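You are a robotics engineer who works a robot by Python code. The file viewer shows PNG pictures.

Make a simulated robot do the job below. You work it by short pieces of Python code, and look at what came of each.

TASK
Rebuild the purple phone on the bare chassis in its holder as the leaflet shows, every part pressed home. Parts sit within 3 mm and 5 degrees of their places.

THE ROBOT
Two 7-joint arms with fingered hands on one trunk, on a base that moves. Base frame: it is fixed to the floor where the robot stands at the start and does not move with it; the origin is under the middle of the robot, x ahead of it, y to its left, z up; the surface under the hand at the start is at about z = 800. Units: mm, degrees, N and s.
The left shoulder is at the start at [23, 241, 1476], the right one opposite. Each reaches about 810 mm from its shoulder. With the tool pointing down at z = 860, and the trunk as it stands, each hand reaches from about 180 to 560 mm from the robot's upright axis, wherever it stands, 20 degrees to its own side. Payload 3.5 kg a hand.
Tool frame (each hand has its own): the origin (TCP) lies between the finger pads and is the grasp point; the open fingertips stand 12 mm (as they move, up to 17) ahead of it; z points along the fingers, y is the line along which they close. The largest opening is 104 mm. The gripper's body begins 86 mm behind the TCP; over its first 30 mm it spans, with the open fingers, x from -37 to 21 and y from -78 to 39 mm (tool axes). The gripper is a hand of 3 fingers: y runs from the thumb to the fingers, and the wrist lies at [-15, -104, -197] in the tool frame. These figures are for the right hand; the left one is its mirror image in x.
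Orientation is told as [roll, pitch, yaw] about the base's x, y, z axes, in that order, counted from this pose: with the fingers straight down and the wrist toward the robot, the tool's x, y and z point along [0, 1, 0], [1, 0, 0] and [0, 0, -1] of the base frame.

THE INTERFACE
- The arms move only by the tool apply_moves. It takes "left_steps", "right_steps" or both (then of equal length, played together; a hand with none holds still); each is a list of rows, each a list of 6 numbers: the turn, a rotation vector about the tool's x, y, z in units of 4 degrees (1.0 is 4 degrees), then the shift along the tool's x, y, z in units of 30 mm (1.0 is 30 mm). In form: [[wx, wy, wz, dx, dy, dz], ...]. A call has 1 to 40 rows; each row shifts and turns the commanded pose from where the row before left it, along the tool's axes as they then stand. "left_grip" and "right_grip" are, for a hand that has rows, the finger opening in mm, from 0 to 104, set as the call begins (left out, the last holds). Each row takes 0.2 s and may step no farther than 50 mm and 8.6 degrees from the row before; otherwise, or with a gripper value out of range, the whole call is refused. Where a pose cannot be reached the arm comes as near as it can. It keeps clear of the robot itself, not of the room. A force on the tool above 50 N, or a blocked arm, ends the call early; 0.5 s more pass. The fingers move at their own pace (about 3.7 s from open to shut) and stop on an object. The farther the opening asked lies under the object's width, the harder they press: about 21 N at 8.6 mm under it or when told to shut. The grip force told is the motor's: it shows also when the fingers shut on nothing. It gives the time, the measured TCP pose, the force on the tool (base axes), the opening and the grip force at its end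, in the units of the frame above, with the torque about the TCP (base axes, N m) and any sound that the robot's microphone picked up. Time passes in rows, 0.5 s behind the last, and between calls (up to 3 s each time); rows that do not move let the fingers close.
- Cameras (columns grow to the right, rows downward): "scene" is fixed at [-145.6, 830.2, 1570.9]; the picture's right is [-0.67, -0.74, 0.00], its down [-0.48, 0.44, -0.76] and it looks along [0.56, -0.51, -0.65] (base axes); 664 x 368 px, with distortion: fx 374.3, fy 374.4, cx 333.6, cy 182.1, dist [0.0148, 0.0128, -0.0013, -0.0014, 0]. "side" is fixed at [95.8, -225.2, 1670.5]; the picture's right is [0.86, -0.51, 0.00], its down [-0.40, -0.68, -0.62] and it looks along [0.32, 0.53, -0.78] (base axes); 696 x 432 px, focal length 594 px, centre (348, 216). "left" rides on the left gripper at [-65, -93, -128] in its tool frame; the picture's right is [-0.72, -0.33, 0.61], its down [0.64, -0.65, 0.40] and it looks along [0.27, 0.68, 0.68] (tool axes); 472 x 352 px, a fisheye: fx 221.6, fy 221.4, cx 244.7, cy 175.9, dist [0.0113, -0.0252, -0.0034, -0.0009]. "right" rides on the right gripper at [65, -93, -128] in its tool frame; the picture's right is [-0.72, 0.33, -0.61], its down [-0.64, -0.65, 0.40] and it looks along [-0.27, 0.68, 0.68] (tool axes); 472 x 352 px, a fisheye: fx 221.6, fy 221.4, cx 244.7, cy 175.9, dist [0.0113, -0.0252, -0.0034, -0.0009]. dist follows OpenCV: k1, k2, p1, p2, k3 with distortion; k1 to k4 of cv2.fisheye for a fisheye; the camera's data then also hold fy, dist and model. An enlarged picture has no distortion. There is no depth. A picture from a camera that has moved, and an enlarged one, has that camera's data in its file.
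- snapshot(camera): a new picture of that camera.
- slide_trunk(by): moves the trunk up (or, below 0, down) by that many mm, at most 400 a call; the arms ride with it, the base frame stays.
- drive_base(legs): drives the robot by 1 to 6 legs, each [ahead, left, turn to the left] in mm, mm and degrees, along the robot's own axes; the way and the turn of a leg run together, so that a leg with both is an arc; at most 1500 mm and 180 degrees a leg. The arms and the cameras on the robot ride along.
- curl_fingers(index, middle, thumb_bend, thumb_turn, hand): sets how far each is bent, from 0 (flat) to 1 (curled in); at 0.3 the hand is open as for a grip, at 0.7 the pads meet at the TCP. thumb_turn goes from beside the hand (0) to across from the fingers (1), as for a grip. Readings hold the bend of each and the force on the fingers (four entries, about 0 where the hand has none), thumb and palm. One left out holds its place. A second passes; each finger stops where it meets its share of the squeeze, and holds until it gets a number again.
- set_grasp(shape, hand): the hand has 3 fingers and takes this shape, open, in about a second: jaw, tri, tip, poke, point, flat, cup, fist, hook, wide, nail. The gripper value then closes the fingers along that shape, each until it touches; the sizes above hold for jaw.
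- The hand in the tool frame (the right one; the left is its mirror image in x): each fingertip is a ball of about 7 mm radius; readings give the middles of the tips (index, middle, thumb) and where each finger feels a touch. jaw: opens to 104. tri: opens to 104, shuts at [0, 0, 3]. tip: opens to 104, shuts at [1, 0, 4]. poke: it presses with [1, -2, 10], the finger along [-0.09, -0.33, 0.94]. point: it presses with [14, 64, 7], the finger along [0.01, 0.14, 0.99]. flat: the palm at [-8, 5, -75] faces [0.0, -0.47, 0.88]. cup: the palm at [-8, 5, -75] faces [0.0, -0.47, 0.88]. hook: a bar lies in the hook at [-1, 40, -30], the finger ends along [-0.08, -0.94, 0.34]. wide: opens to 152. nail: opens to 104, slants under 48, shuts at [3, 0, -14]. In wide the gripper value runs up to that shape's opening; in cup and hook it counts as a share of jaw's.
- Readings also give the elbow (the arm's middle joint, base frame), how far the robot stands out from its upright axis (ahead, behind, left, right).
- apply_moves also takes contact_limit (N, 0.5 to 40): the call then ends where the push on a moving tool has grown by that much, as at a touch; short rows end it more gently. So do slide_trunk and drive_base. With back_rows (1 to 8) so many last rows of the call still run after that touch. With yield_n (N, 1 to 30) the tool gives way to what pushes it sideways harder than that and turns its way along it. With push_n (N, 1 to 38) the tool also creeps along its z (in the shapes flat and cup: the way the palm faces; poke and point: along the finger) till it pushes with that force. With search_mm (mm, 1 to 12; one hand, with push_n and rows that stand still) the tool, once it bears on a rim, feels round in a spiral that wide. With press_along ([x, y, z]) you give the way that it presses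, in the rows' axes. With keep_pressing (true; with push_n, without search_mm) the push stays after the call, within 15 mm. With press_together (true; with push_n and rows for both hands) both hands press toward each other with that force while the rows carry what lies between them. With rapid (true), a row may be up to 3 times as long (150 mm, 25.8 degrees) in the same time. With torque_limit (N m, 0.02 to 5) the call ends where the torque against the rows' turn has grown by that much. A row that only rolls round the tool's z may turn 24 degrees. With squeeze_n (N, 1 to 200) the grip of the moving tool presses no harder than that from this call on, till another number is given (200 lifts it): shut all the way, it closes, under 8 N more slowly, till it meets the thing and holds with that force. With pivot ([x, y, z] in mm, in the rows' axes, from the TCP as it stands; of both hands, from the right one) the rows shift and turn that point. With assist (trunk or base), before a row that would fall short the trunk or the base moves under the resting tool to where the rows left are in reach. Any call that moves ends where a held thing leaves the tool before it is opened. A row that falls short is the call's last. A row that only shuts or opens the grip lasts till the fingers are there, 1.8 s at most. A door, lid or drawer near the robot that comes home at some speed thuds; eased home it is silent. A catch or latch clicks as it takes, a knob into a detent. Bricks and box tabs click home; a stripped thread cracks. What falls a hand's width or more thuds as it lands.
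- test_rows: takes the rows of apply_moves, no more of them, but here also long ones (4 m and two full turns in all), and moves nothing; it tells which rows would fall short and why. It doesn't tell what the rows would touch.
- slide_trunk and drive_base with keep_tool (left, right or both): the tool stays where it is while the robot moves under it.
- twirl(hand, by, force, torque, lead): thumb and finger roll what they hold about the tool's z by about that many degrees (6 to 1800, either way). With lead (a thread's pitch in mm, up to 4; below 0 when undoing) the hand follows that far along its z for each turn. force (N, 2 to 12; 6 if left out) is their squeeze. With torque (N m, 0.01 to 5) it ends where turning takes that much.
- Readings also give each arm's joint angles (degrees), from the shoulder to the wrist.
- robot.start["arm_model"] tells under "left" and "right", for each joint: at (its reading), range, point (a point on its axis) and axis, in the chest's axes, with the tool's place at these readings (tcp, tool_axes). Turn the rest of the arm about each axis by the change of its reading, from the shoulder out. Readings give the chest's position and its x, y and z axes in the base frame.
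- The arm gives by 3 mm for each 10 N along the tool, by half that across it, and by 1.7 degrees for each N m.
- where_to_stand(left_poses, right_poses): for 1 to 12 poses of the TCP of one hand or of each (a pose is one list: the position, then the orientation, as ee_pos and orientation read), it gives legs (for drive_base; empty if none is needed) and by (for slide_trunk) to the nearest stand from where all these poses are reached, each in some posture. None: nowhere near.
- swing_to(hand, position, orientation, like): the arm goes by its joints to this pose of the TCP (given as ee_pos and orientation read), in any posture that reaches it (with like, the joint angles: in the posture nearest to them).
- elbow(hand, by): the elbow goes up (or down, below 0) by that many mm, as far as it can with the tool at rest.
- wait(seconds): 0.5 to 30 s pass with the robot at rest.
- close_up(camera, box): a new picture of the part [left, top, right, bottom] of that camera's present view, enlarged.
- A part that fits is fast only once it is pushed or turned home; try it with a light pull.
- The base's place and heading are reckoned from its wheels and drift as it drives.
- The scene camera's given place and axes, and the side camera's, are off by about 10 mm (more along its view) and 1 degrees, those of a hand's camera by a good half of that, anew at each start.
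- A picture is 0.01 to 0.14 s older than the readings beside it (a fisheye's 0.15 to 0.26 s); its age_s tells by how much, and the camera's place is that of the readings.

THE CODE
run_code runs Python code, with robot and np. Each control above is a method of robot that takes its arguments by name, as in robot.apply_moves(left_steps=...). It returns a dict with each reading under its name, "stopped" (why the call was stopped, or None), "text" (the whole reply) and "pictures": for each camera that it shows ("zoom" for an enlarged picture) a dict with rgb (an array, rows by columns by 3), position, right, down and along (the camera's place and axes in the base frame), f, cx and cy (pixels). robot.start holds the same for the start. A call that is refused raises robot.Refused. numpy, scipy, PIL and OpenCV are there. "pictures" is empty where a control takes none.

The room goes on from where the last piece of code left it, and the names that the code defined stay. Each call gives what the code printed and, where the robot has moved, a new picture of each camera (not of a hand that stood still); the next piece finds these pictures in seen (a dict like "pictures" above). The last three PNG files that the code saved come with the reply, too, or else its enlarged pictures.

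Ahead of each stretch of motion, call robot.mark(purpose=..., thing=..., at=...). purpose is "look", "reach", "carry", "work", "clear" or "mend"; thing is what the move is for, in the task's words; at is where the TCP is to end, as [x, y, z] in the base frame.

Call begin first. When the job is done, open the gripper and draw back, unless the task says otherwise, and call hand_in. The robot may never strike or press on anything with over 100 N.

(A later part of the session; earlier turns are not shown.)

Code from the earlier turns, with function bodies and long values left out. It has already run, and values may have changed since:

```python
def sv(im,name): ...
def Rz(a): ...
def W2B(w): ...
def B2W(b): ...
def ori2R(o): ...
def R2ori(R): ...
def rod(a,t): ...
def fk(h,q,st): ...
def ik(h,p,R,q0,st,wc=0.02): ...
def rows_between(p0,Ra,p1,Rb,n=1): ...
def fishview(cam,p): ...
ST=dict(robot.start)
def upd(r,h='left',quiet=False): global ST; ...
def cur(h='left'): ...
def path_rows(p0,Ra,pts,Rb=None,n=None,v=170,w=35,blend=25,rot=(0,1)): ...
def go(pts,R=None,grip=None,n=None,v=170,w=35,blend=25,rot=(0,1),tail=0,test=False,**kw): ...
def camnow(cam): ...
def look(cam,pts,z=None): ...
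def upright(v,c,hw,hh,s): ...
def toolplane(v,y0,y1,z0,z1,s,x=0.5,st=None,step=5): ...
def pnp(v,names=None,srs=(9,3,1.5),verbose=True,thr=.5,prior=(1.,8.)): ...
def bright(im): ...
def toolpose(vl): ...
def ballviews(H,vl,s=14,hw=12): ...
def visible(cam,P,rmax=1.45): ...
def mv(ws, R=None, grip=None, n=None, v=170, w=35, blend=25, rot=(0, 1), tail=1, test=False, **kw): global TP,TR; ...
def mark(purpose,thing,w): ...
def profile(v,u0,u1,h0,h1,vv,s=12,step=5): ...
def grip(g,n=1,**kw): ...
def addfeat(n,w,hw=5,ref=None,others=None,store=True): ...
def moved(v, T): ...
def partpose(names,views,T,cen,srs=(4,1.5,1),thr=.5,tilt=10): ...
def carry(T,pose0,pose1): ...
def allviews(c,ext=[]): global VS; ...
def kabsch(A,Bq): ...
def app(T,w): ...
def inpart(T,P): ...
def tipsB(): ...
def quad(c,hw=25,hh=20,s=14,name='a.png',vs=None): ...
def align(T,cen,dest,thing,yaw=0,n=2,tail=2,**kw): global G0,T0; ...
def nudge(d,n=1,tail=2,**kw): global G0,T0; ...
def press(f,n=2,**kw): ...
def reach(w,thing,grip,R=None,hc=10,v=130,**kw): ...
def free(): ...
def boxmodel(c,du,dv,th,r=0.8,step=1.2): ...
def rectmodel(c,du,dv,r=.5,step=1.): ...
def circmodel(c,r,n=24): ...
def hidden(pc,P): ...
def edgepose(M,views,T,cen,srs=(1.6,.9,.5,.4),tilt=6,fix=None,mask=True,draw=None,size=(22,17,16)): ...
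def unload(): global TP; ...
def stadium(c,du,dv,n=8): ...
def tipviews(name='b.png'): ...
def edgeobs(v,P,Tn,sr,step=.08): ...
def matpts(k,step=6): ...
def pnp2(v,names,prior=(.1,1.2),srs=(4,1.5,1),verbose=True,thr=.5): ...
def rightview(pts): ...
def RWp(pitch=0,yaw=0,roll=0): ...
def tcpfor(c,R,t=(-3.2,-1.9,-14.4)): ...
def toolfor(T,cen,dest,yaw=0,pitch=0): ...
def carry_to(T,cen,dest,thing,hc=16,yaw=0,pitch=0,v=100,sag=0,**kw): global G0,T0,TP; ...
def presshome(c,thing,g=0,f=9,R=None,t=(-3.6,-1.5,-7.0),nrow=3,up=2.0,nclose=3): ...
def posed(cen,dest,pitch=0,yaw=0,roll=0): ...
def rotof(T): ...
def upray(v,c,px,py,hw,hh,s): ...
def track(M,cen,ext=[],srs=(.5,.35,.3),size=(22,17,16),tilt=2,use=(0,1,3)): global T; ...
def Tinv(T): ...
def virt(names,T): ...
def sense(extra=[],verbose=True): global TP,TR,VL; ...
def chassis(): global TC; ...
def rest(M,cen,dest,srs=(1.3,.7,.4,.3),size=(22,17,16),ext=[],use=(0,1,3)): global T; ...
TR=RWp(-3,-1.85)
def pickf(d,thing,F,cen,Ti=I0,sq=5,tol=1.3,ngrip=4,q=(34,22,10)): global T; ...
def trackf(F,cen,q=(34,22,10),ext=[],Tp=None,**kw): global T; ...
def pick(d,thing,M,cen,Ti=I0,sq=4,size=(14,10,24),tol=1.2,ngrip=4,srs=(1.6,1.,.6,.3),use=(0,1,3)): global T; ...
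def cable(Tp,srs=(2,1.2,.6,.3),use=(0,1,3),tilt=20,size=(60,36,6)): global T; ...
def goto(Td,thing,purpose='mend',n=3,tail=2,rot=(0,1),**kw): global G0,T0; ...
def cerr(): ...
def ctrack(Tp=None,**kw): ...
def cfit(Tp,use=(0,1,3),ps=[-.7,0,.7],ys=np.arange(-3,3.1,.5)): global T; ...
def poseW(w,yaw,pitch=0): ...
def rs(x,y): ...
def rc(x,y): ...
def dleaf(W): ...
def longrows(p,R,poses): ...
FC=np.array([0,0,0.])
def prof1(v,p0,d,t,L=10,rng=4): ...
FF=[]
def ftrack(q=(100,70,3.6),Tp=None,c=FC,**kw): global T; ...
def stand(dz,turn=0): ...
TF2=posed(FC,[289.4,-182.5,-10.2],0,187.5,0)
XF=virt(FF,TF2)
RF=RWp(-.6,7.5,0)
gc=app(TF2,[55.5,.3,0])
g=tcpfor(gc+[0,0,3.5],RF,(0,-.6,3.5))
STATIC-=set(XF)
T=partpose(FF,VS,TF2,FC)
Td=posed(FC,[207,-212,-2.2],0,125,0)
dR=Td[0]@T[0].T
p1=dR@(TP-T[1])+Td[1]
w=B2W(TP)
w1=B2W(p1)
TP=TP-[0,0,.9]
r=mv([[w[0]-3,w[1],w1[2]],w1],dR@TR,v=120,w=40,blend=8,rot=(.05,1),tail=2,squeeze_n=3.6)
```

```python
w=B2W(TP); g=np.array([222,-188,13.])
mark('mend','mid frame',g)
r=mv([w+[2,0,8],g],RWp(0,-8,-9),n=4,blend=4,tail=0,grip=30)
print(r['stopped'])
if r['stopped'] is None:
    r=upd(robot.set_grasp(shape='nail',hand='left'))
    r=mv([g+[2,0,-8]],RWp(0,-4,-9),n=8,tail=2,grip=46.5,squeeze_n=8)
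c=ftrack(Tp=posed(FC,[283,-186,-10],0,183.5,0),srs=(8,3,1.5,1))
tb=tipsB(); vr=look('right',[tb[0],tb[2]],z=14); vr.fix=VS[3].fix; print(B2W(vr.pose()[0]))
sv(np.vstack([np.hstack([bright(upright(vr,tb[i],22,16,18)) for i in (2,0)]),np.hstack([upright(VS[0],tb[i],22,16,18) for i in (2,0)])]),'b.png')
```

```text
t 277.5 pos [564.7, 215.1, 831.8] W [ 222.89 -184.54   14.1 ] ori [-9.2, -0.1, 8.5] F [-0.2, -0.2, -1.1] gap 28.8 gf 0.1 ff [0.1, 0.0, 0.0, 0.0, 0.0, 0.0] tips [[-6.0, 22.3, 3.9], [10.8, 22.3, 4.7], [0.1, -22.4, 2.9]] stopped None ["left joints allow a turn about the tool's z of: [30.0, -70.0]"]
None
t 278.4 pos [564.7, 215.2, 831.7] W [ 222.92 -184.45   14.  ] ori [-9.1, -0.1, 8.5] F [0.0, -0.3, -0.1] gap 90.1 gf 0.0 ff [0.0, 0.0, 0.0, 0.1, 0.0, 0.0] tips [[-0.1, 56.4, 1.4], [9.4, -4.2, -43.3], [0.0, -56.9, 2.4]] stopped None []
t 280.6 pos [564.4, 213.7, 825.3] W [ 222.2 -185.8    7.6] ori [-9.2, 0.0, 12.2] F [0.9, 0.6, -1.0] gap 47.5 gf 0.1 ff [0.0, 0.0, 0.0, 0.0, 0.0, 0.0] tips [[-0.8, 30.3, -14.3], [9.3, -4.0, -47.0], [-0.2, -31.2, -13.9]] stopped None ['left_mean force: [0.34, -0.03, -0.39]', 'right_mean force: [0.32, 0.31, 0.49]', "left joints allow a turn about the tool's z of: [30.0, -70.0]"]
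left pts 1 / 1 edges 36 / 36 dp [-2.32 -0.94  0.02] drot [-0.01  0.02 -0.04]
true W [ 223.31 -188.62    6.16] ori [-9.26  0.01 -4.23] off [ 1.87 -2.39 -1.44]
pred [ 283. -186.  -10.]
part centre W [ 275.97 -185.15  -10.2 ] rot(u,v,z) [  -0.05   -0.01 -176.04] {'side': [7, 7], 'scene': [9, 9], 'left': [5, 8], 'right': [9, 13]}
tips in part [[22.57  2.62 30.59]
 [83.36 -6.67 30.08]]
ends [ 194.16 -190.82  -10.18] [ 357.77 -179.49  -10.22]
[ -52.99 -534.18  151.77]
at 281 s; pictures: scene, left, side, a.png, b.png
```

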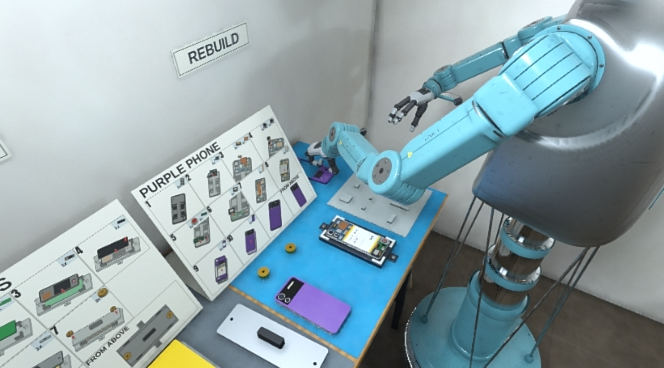

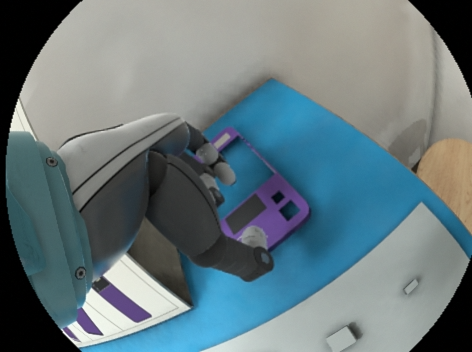

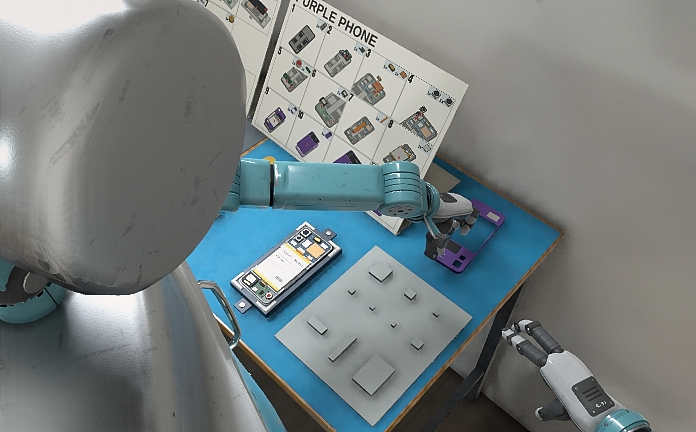

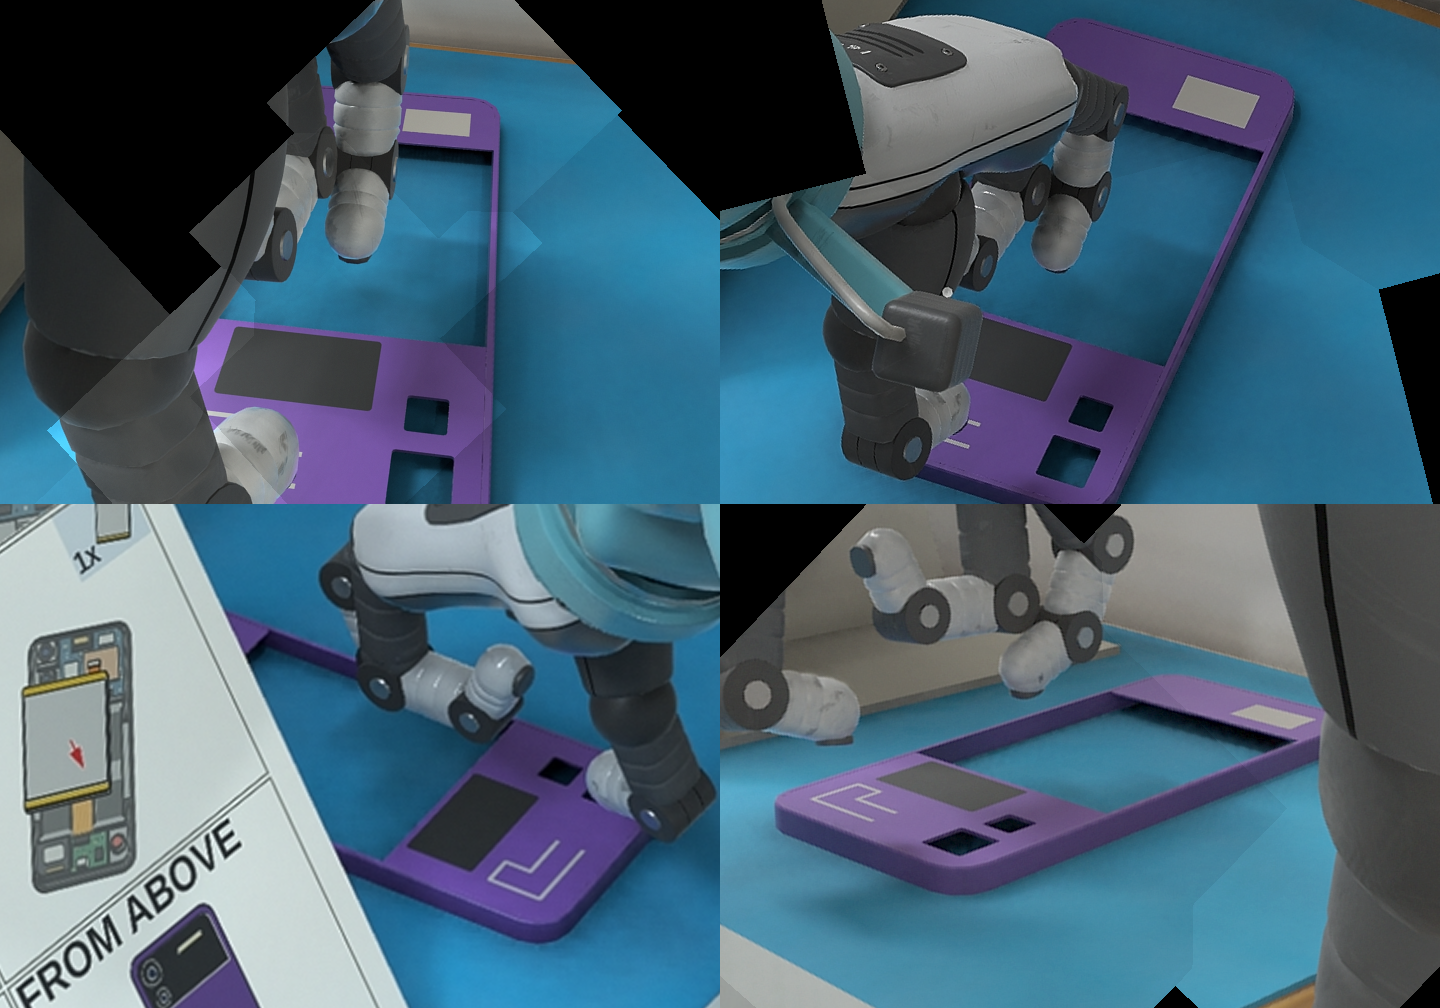

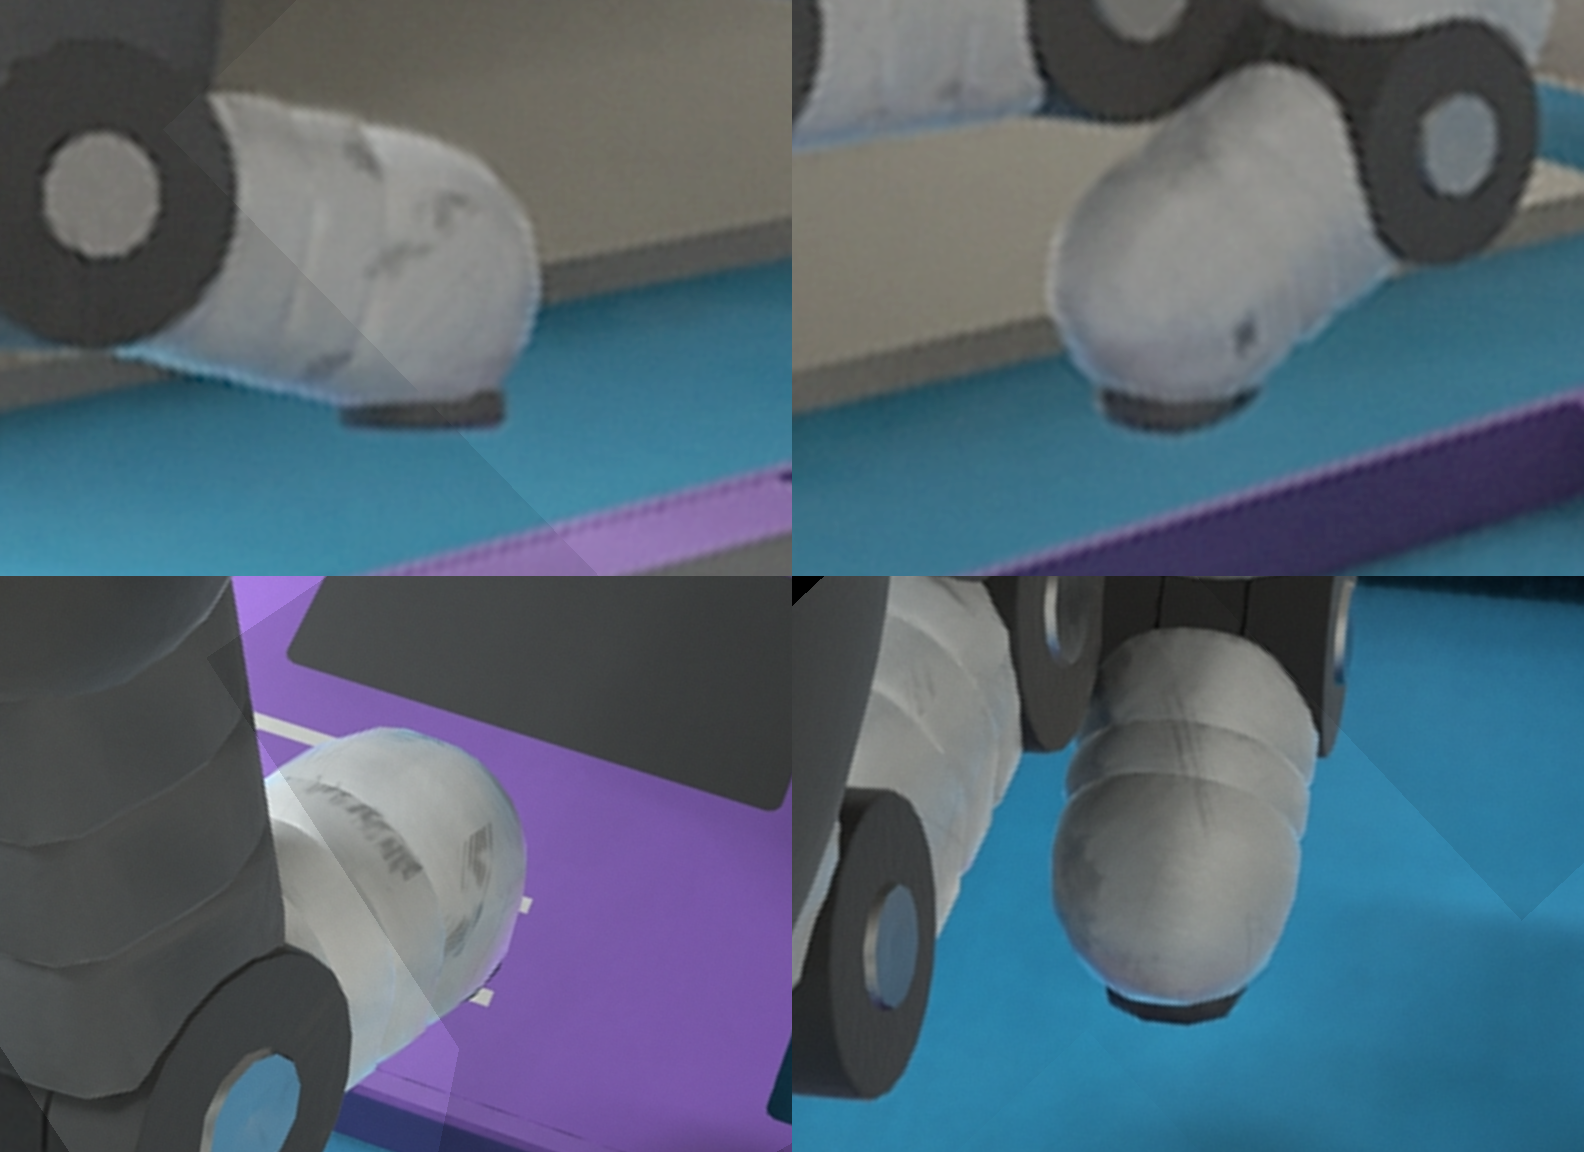

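```python
TF3=posed(FC,[275.97,-185.15,-10.15],0,183.96,0); TF3=partpose(FF,VS[1:3],TF3,FC,tilt=.01)
XF=virt(FF,TF3); STATIC|=set(XF)
RF=RWp(-2,3.96,-9); gc=app(TF3,[55.5,-.3,0])
g=tcpfor(gc+[0,0,5.0],RF,(-.3,-.6,-9.7)); w=B2W(TP); print(g)
mark('mend','mid frame',g)
r=mv([g+[0,0,12],g],RF,n=5,blend=5,rot=(0,.6),tail=2,grip=54)
allviews(gc,[app(TF3,[-60,15,0])]); print(inpart(TF3,tipsB())[::2]); quad(gc,55,40,6.5)
```

```text
part centre W [ 275.84 -185.08   -9.99] rot(u,v,z) [  -0.     -0.   -176.05] {'side': [7, 7], 'scene': [9, 9], 'left': [0, 0], 'right': [0, 0]}
[ 221.47 -189.76  -14.59]
t 282.1 pos [561.9, 213.1, 801.9] W [ 219.63 -185.66  -15.8 ] ori [-8.5, -2.1, 20.6] F [0.6, 0.0, -0.2] gap 53.6 gf 0.0 ff [0.0, 0.0, 0.1, 0.0, 0.0, 0.0] tips [[-0.2, 33.6, -10.3], [9.3, -4.0, -47.0], [0.2, -34.5, -9.8]] stopped None ['left_mean force: [-0.55, -0.23, -0.25]', 'right_mean force: [0.23, 0.37, 0.05]', "left joints allow a turn about the tool's z of: [30.0, -60.0]"]
left pts 11 / 12 edges 40 / 40 dp [-1.58 -1.74 -0.44] drot [ 0.18  0.1  -0.05]
true W [ 221.19 -188.71  -15.56] ori [-8.46 -2.03  4.2 ] off [ 2.36 -2.48  0.24]
[[21.56 -1.6   5.83]
 [89.6  -1.63  2.86]]
at 282 s; pictures: scene, left, side, a.png
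```

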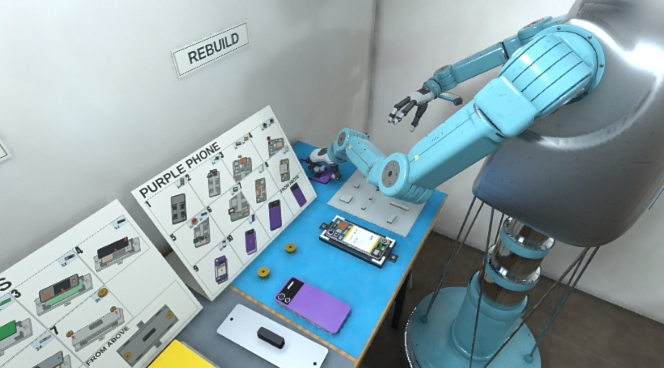

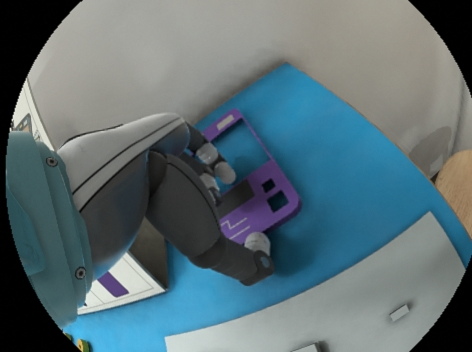

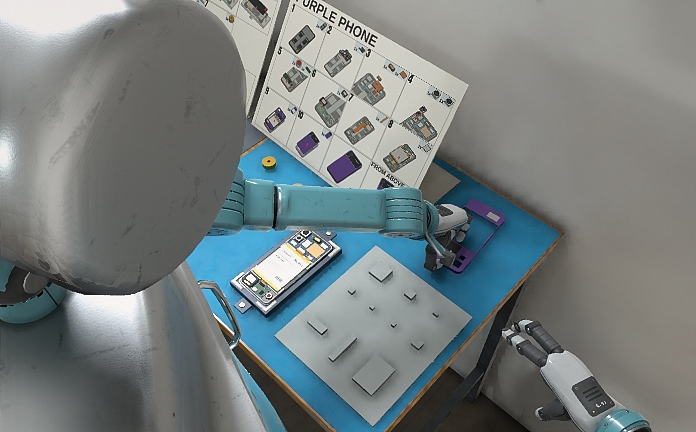

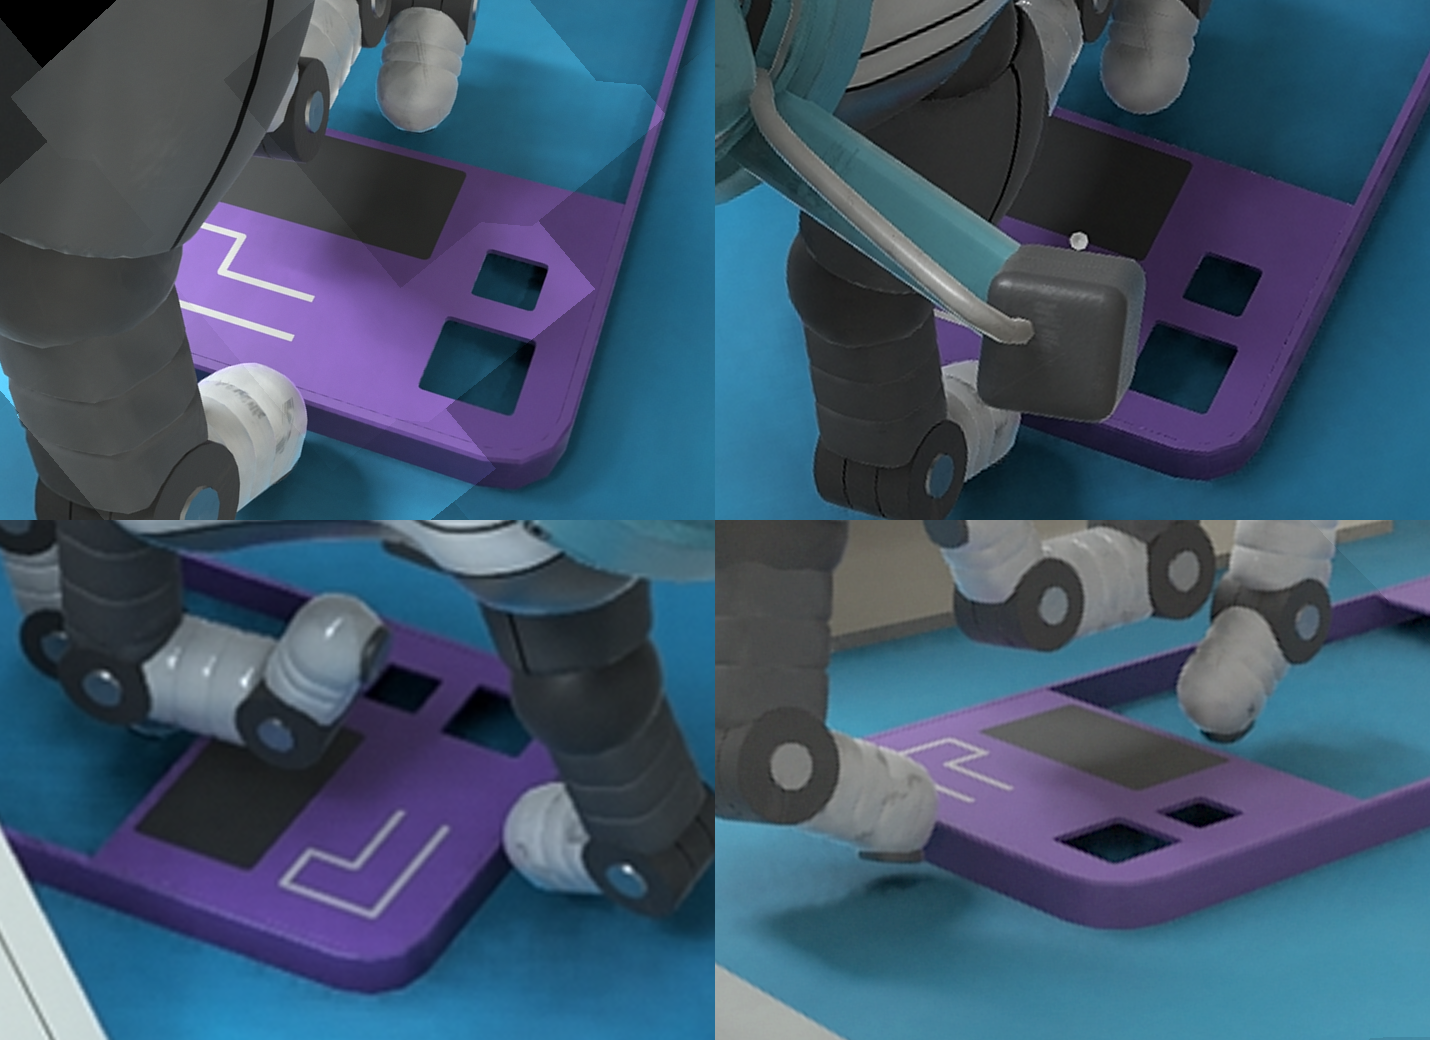

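```python
w=B2W(TP); d=app(TF3,[0,1.0,0])-app(TF3,[0,0,0]); g=w+d; g[2]=-18.6
mark('mend','mid frame',g-[0,0,2.2])
r=mv([g],n=2,tail=2)
sense([W2B(gc)]); tp=inpart(TF3,tipsB())[::2]; print(tp)
w=B2W(TP)
if max(ST['left_finger forces'])<4 and abs(tp[:,0].mean()-55.5)<1.3 and abs(tp[:,1].mean()+.4)<1.3 and abs(w[2]+18.6)<1.0:
    STATIC-=set(XF)
    r=mv([[w[0],w[1],-21.0+.3*max(0,ST['left_mean force'][2])]],n=1,tail=5,grip=45.8,squeeze_n=5)
    allviews(gc,[app(TF3,[-60,15,0])]); T=partpose(FF,VS,TF3,FC); print(inpart(T,tipsB())[::2]); quad(gc,55,40,6.5)
```

```text
t 283.1 pos [562.5, 212.1, 799.5] W [ 219.92 -186.79  -18.2 ] ori [-8.6, -2.0, 20.7] F [-0.1, -0.2, 2.9] gap 53.7 gf 0.0 ff [0.0, 0.1, 0.0, 0.1, 2.7, 0.1] tips [[-0.2, 33.6, -10.3], [9.3, -4.0, -47.0], [0.2, -34.8, -10.6]] stopped None ['left_mean force: [0.21, 0.6, 2.7]', 'left_touch: [-, -, [4.2, -30.7, -1.7]]', 'right_mean force: [-0.36, 0.07, -0.36]', "left joints allow a turn about the tool's z of: [30.0, -60.0]"]
left pts 11 / 11 edges 40 / 40 dp [-2.59 -0.68  0.07] drot [ 0.2  -0.08 -0.12]
true W [ 220.84 -189.99  -18.05] ori [-8.49 -2.03  4.18] off [ 1.79 -2.81  0.15]
[[22.   -0.35  3.34]
 [90.37 -0.51  1.15]]
t 284.4 pos [562.8, 212.6, 798.1] W [ 220.35 -186.39  -19.6 ] ori [-8.5, -2.0, 20.6] F [-1.0, 0.0, 4.7] gap 52.5 gf 4.9 ff [2.4, 0.1, 0.1, 0.0, 4.8, 0.1] tips [[0.2, 30.8, -10.9], [8.8, -2.6, -56.1], [0.0, -32.6, -12.2]] stopped None ['left_mean force: [-1.28, -0.69, 3.54]', 'left_touch: [[0.5, 25.3, -8.2], -, [2.0, -27.6, -7.4]]', 'right_mean force: [0.01, 0.15, 0.07]', "left joints allow a turn about the tool's z of: [30.0, -60.0]"]
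left pts 1 / 1 edges 38 / 38 dp [-2.65 -0.22  0.17] drot [-0.    0.02  0.03]
true W [ 221.11 -189.64  -19.4 ] ori [-8.7  -1.98  4.14] off [ 1.65 -2.89  0.21]
part centre W [ 275.1  -184.95   -9.99] rot(u,v,z) [  -0.29   -0.02 -176.1 ] {'side': [6, 6], 'scene': [8, 8], 'left': [9, 9], 'right': [0, 5]}
[[23.78 -0.99  2.38]
 [87.19 -0.72  1.49]]
at 284 s; pictures: scene, left, side, a.png
```

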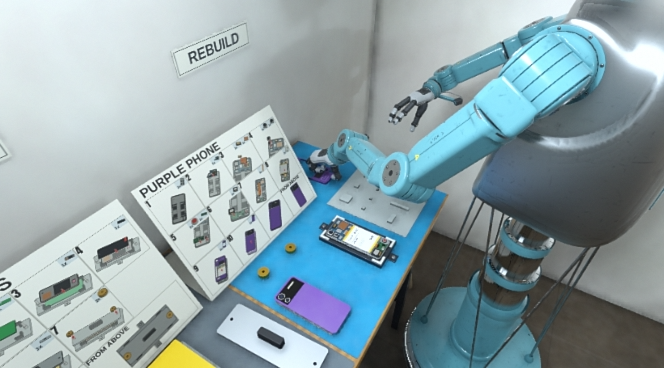

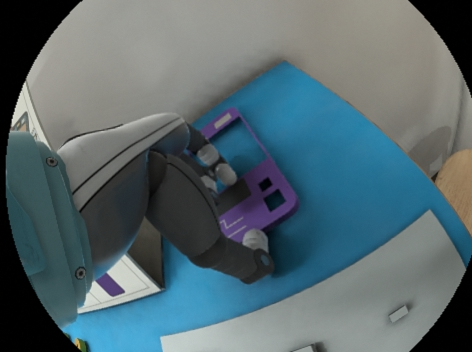

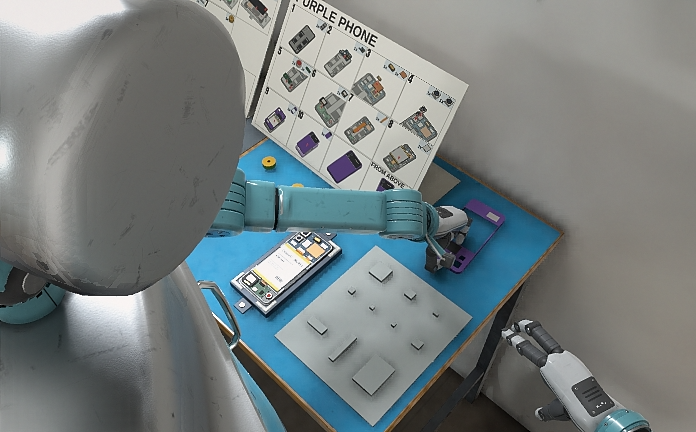

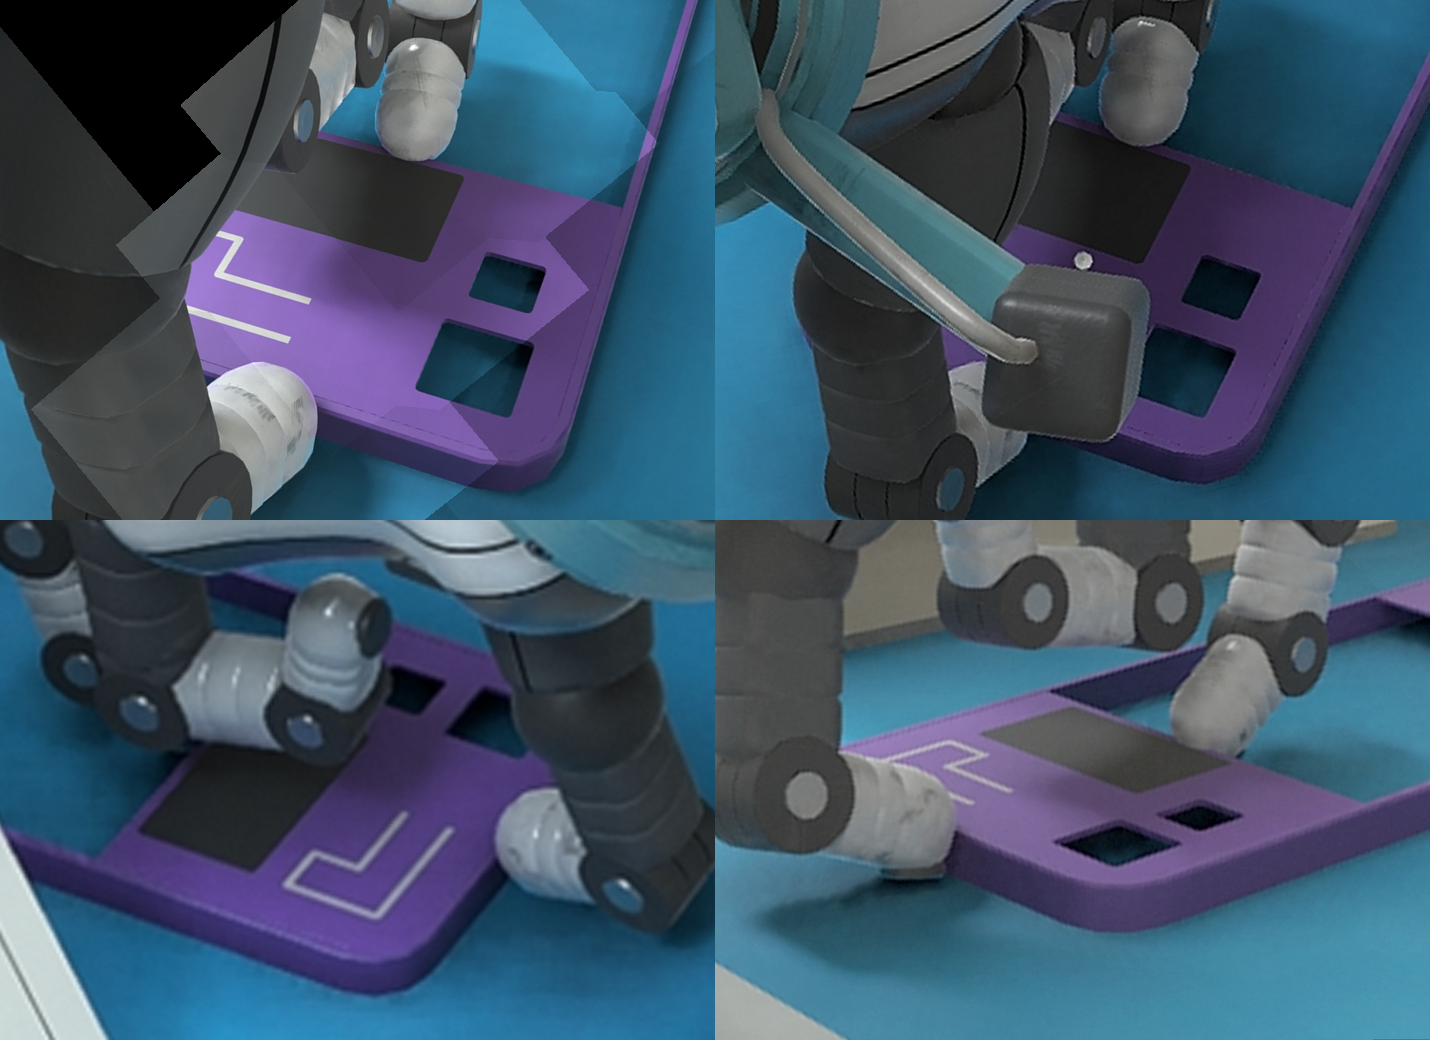

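```python
mark('mend','mid frame',B2W(TP))
G0=(TP.copy(),TR.copy()); T0=T
r=grip(45.8,5,squeeze_n=12)
allviews(gc,[app(TF3,[-60,15,0])]); T=partpose(FF,VS,T,FC); print(inpart(T,tipsB())[::2],app(T,[82,0,0]),app(T,[-82,0,0])); quad(gc,55,40,6.5)
```

```text
t 285.5 pos [562.8, 212.6, 798.1] W [ 220.35 -186.39  -19.6 ] ori [-8.5, -2.0, 20.6] F [-1.6, -0.1, 3.7] gap 52.5 gf 5.2 ff [2.4, 0.0, 0.1, 0.0, 4.7, 0.0] tips [[0.2, 30.8, -10.9], [8.8, -3.2, -52.7], [0.0, -32.6, -12.2]] stopped None ['left_mean force: [-0.95, -0.38, 3.7]', 'left_touch: [[-0.4, 25.9, -7.4], -, [1.6, -28.3, -7.1]]', 'right_mean force: [0.23, 0.18, -0.02]', "left joints allow a turn about the tool's z of: [30.0, -60.0]"]
left pts 1 / 1 edges 38 / 38 dp [-2.64 -0.23  0.17] drot [-0.01  0.01  0.03]
true W [ 221.12 -189.64  -19.4 ] ori [-8.7  -1.98  4.15] off [ 1.66 -2.89  0.2 ]
part centre W [ 275.08 -184.95   -9.96] rot(u,v,z) [  -0.19   -0.06 -176.09] {'side': [6, 6], 'scene': [8, 8], 'left': [9, 9], 'right': [0, 4]}
[[23.76 -0.99  2.33]
 [87.17 -0.72  1.4 ]] [ 193.27 -190.55   -9.88] [ 356.89 -179.36  -10.05]
at 286 s; pictures: scene, side, a.png
```

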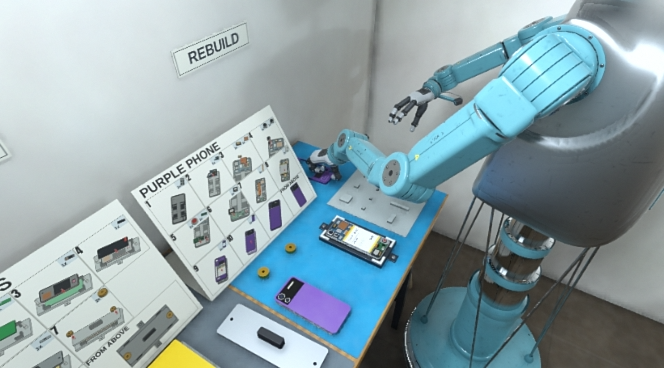

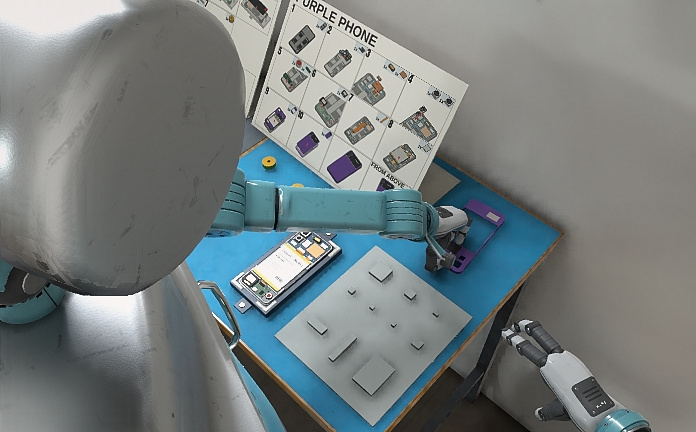

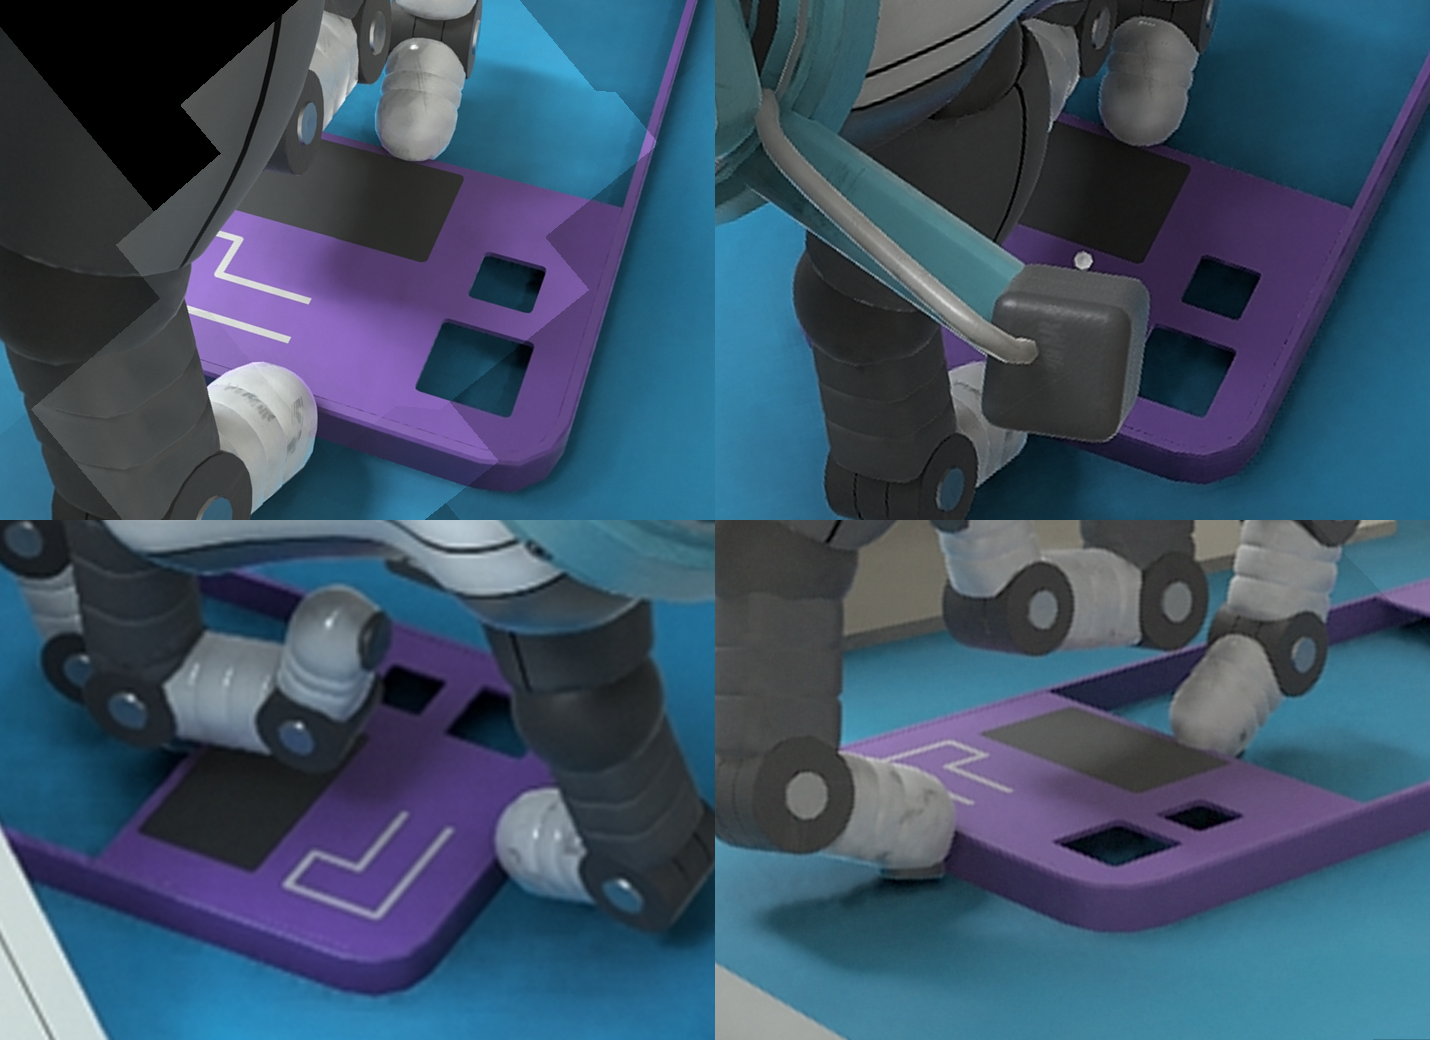

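```python
mark('carry','mid frame',B2W(TP)+[0,0,2])
r=nudge([0,0,2.8],n=5,tail=2)
allviews(gc,[app(TF3,[-60,15,0])]); T=partpose(FF,VS,T,FC); print(inpart(T,tipsB())[::2],app(T,[82,0,0]),app(T,[-82,0,0])); quad(gc,55,40,6.5)
```

```text
t 287.2 pos [562.9, 211.7, 800.7] W [ 220.19 -187.28  -17.  ] ori [-8.6, -2.0, 20.6] F [0.7, 0.2, -0.3] gap 51.4 gf 5.4 ff [2.3, 0.0, 0.0, 0.0, 1.6, 0.1] tips [[0.3, 30.1, -11.4], [8.8, -3.2, -52.7], [-0.3, -31.1, -11.6]] stopped None ['left_mean force: [0.23, -0.11, 0.04]', 'left_touch: [[1.6, 27.0, -5.6], -, [1.6, -26.0, -5.4]]', 'right_mean force: [-0.12, 0.02, 0.33]', "left joints allow a turn about the tool's z of: [30.0, -60.0]"]
left pts 1 / 1 edges 38 / 38 dp [-1.84 -0.92 -0.92] drot [-0.03  0.02 -0.  ]
true W [ 221.56 -190.18  -16.59] ori [-8.58 -1.99  4.17] off [ 2.14 -2.38  0.42]
part centre W [ 276.84 -185.24   -9.84] rot(u,v,z) [  -0.38    0.05 -176.15] {'side': [6, 6], 'scene': [8, 8], 'left': [9, 9], 'right': [0, 2]}
[[25.8  -0.99  5.53]
 [86.97 -0.07  3.75]] [ 195.03 -190.75   -9.91] [ 358.66 -179.73   -9.77]
at 287 s; pictures: scene, side, a.png
```

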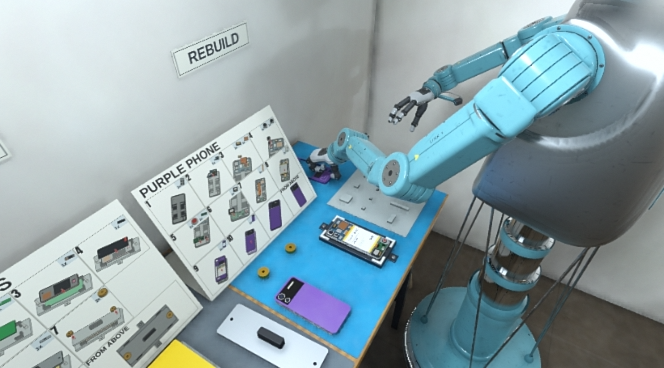

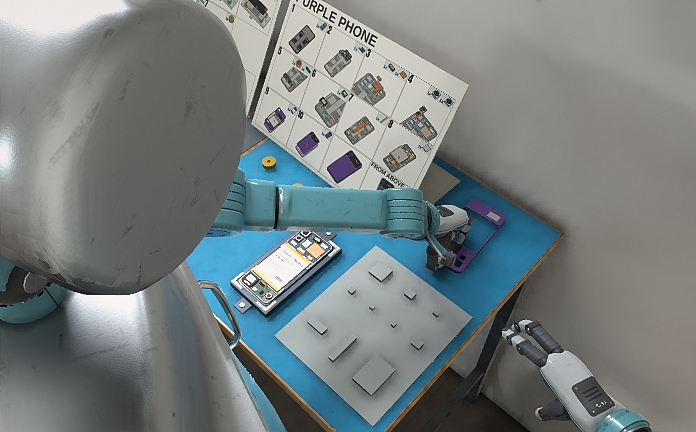

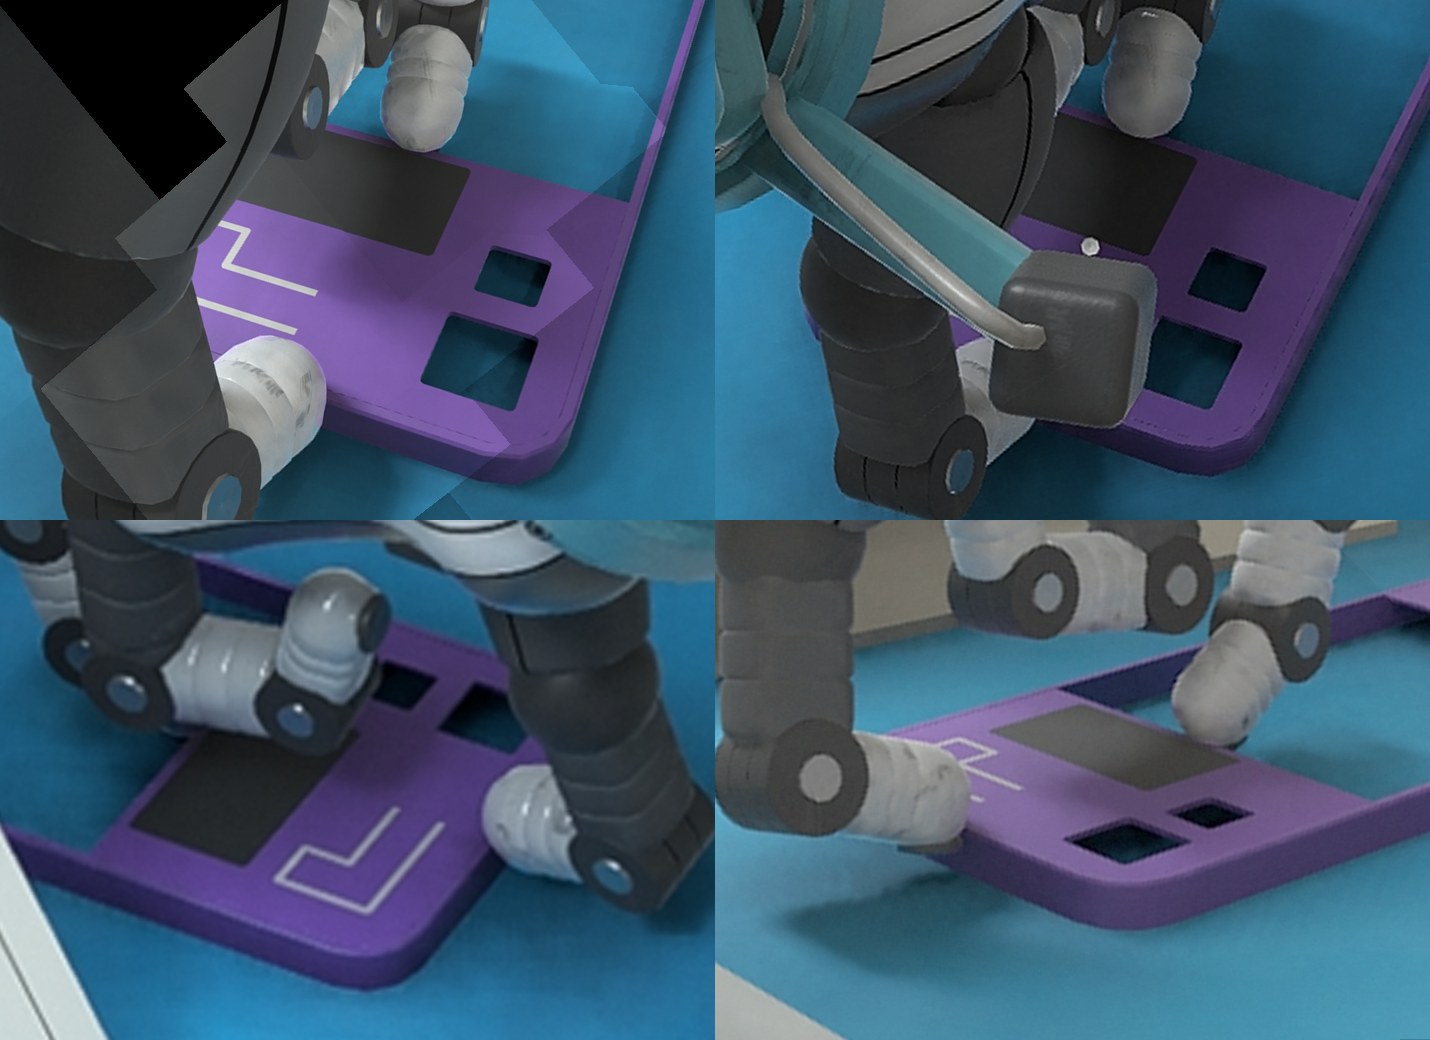

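```python
mark('carry','mid frame',B2W(TP)+[0,0,8])
r=nudge([0,0,8],n=6,tail=2)
c=ftrack(srs=(6,2,1))
```

```text
t 288.7 pos [563.0, 213.3, 809.6] W [ 220.75 -185.78   -8.1 ] ori [-8.6, -2.1, 20.5] F [-0.1, 0.2, 0.3] gap 42.6 gf 0.1 ff [0.1, 0.0, 0.0, 0.0, 0.1, 0.0] tips [[-1.8, 28.8, -14.0], [9.0, -5.3, -49.8], [-1.7, -28.8, -14.1]] stopped stopped in row 7 (left hand): the held thing left the tool; the commanded pose is now the measured one ["left joints allow a turn about the tool's z of: [40.0, -60.0]", 'stopped in row 7 (left hand): the held thing left the tool; the commanded pose is now the measured one']
left pts 1 / 1 edges 38 / 38 dp [-2.44 -1.23 -0.82] drot [-0.03  0.02 -0.04]
true W [ 222.01 -189.05   -8.77] ori [-8.63 -2.02  4.18] off [ 2.15 -2.77 -0.67]
pred [ 277.29 -184.1    -1.99]
part centre W [ 280.69 -185.39   -9.9 ] rot(u,v,z) [  -0.17   -0.02 -176.94] {'side': [5, 5], 'scene': [8, 8], 'left': [9, 9], 'right': [0, 1]}
tips in part [[30.52 -0.4  16.24]
 [88.08  0.62 14.27]]
ends [ 198.81 -189.76   -9.87] [ 362.57 -181.01   -9.93]
at 289 s; pictures: scene, left, side, a.png
```

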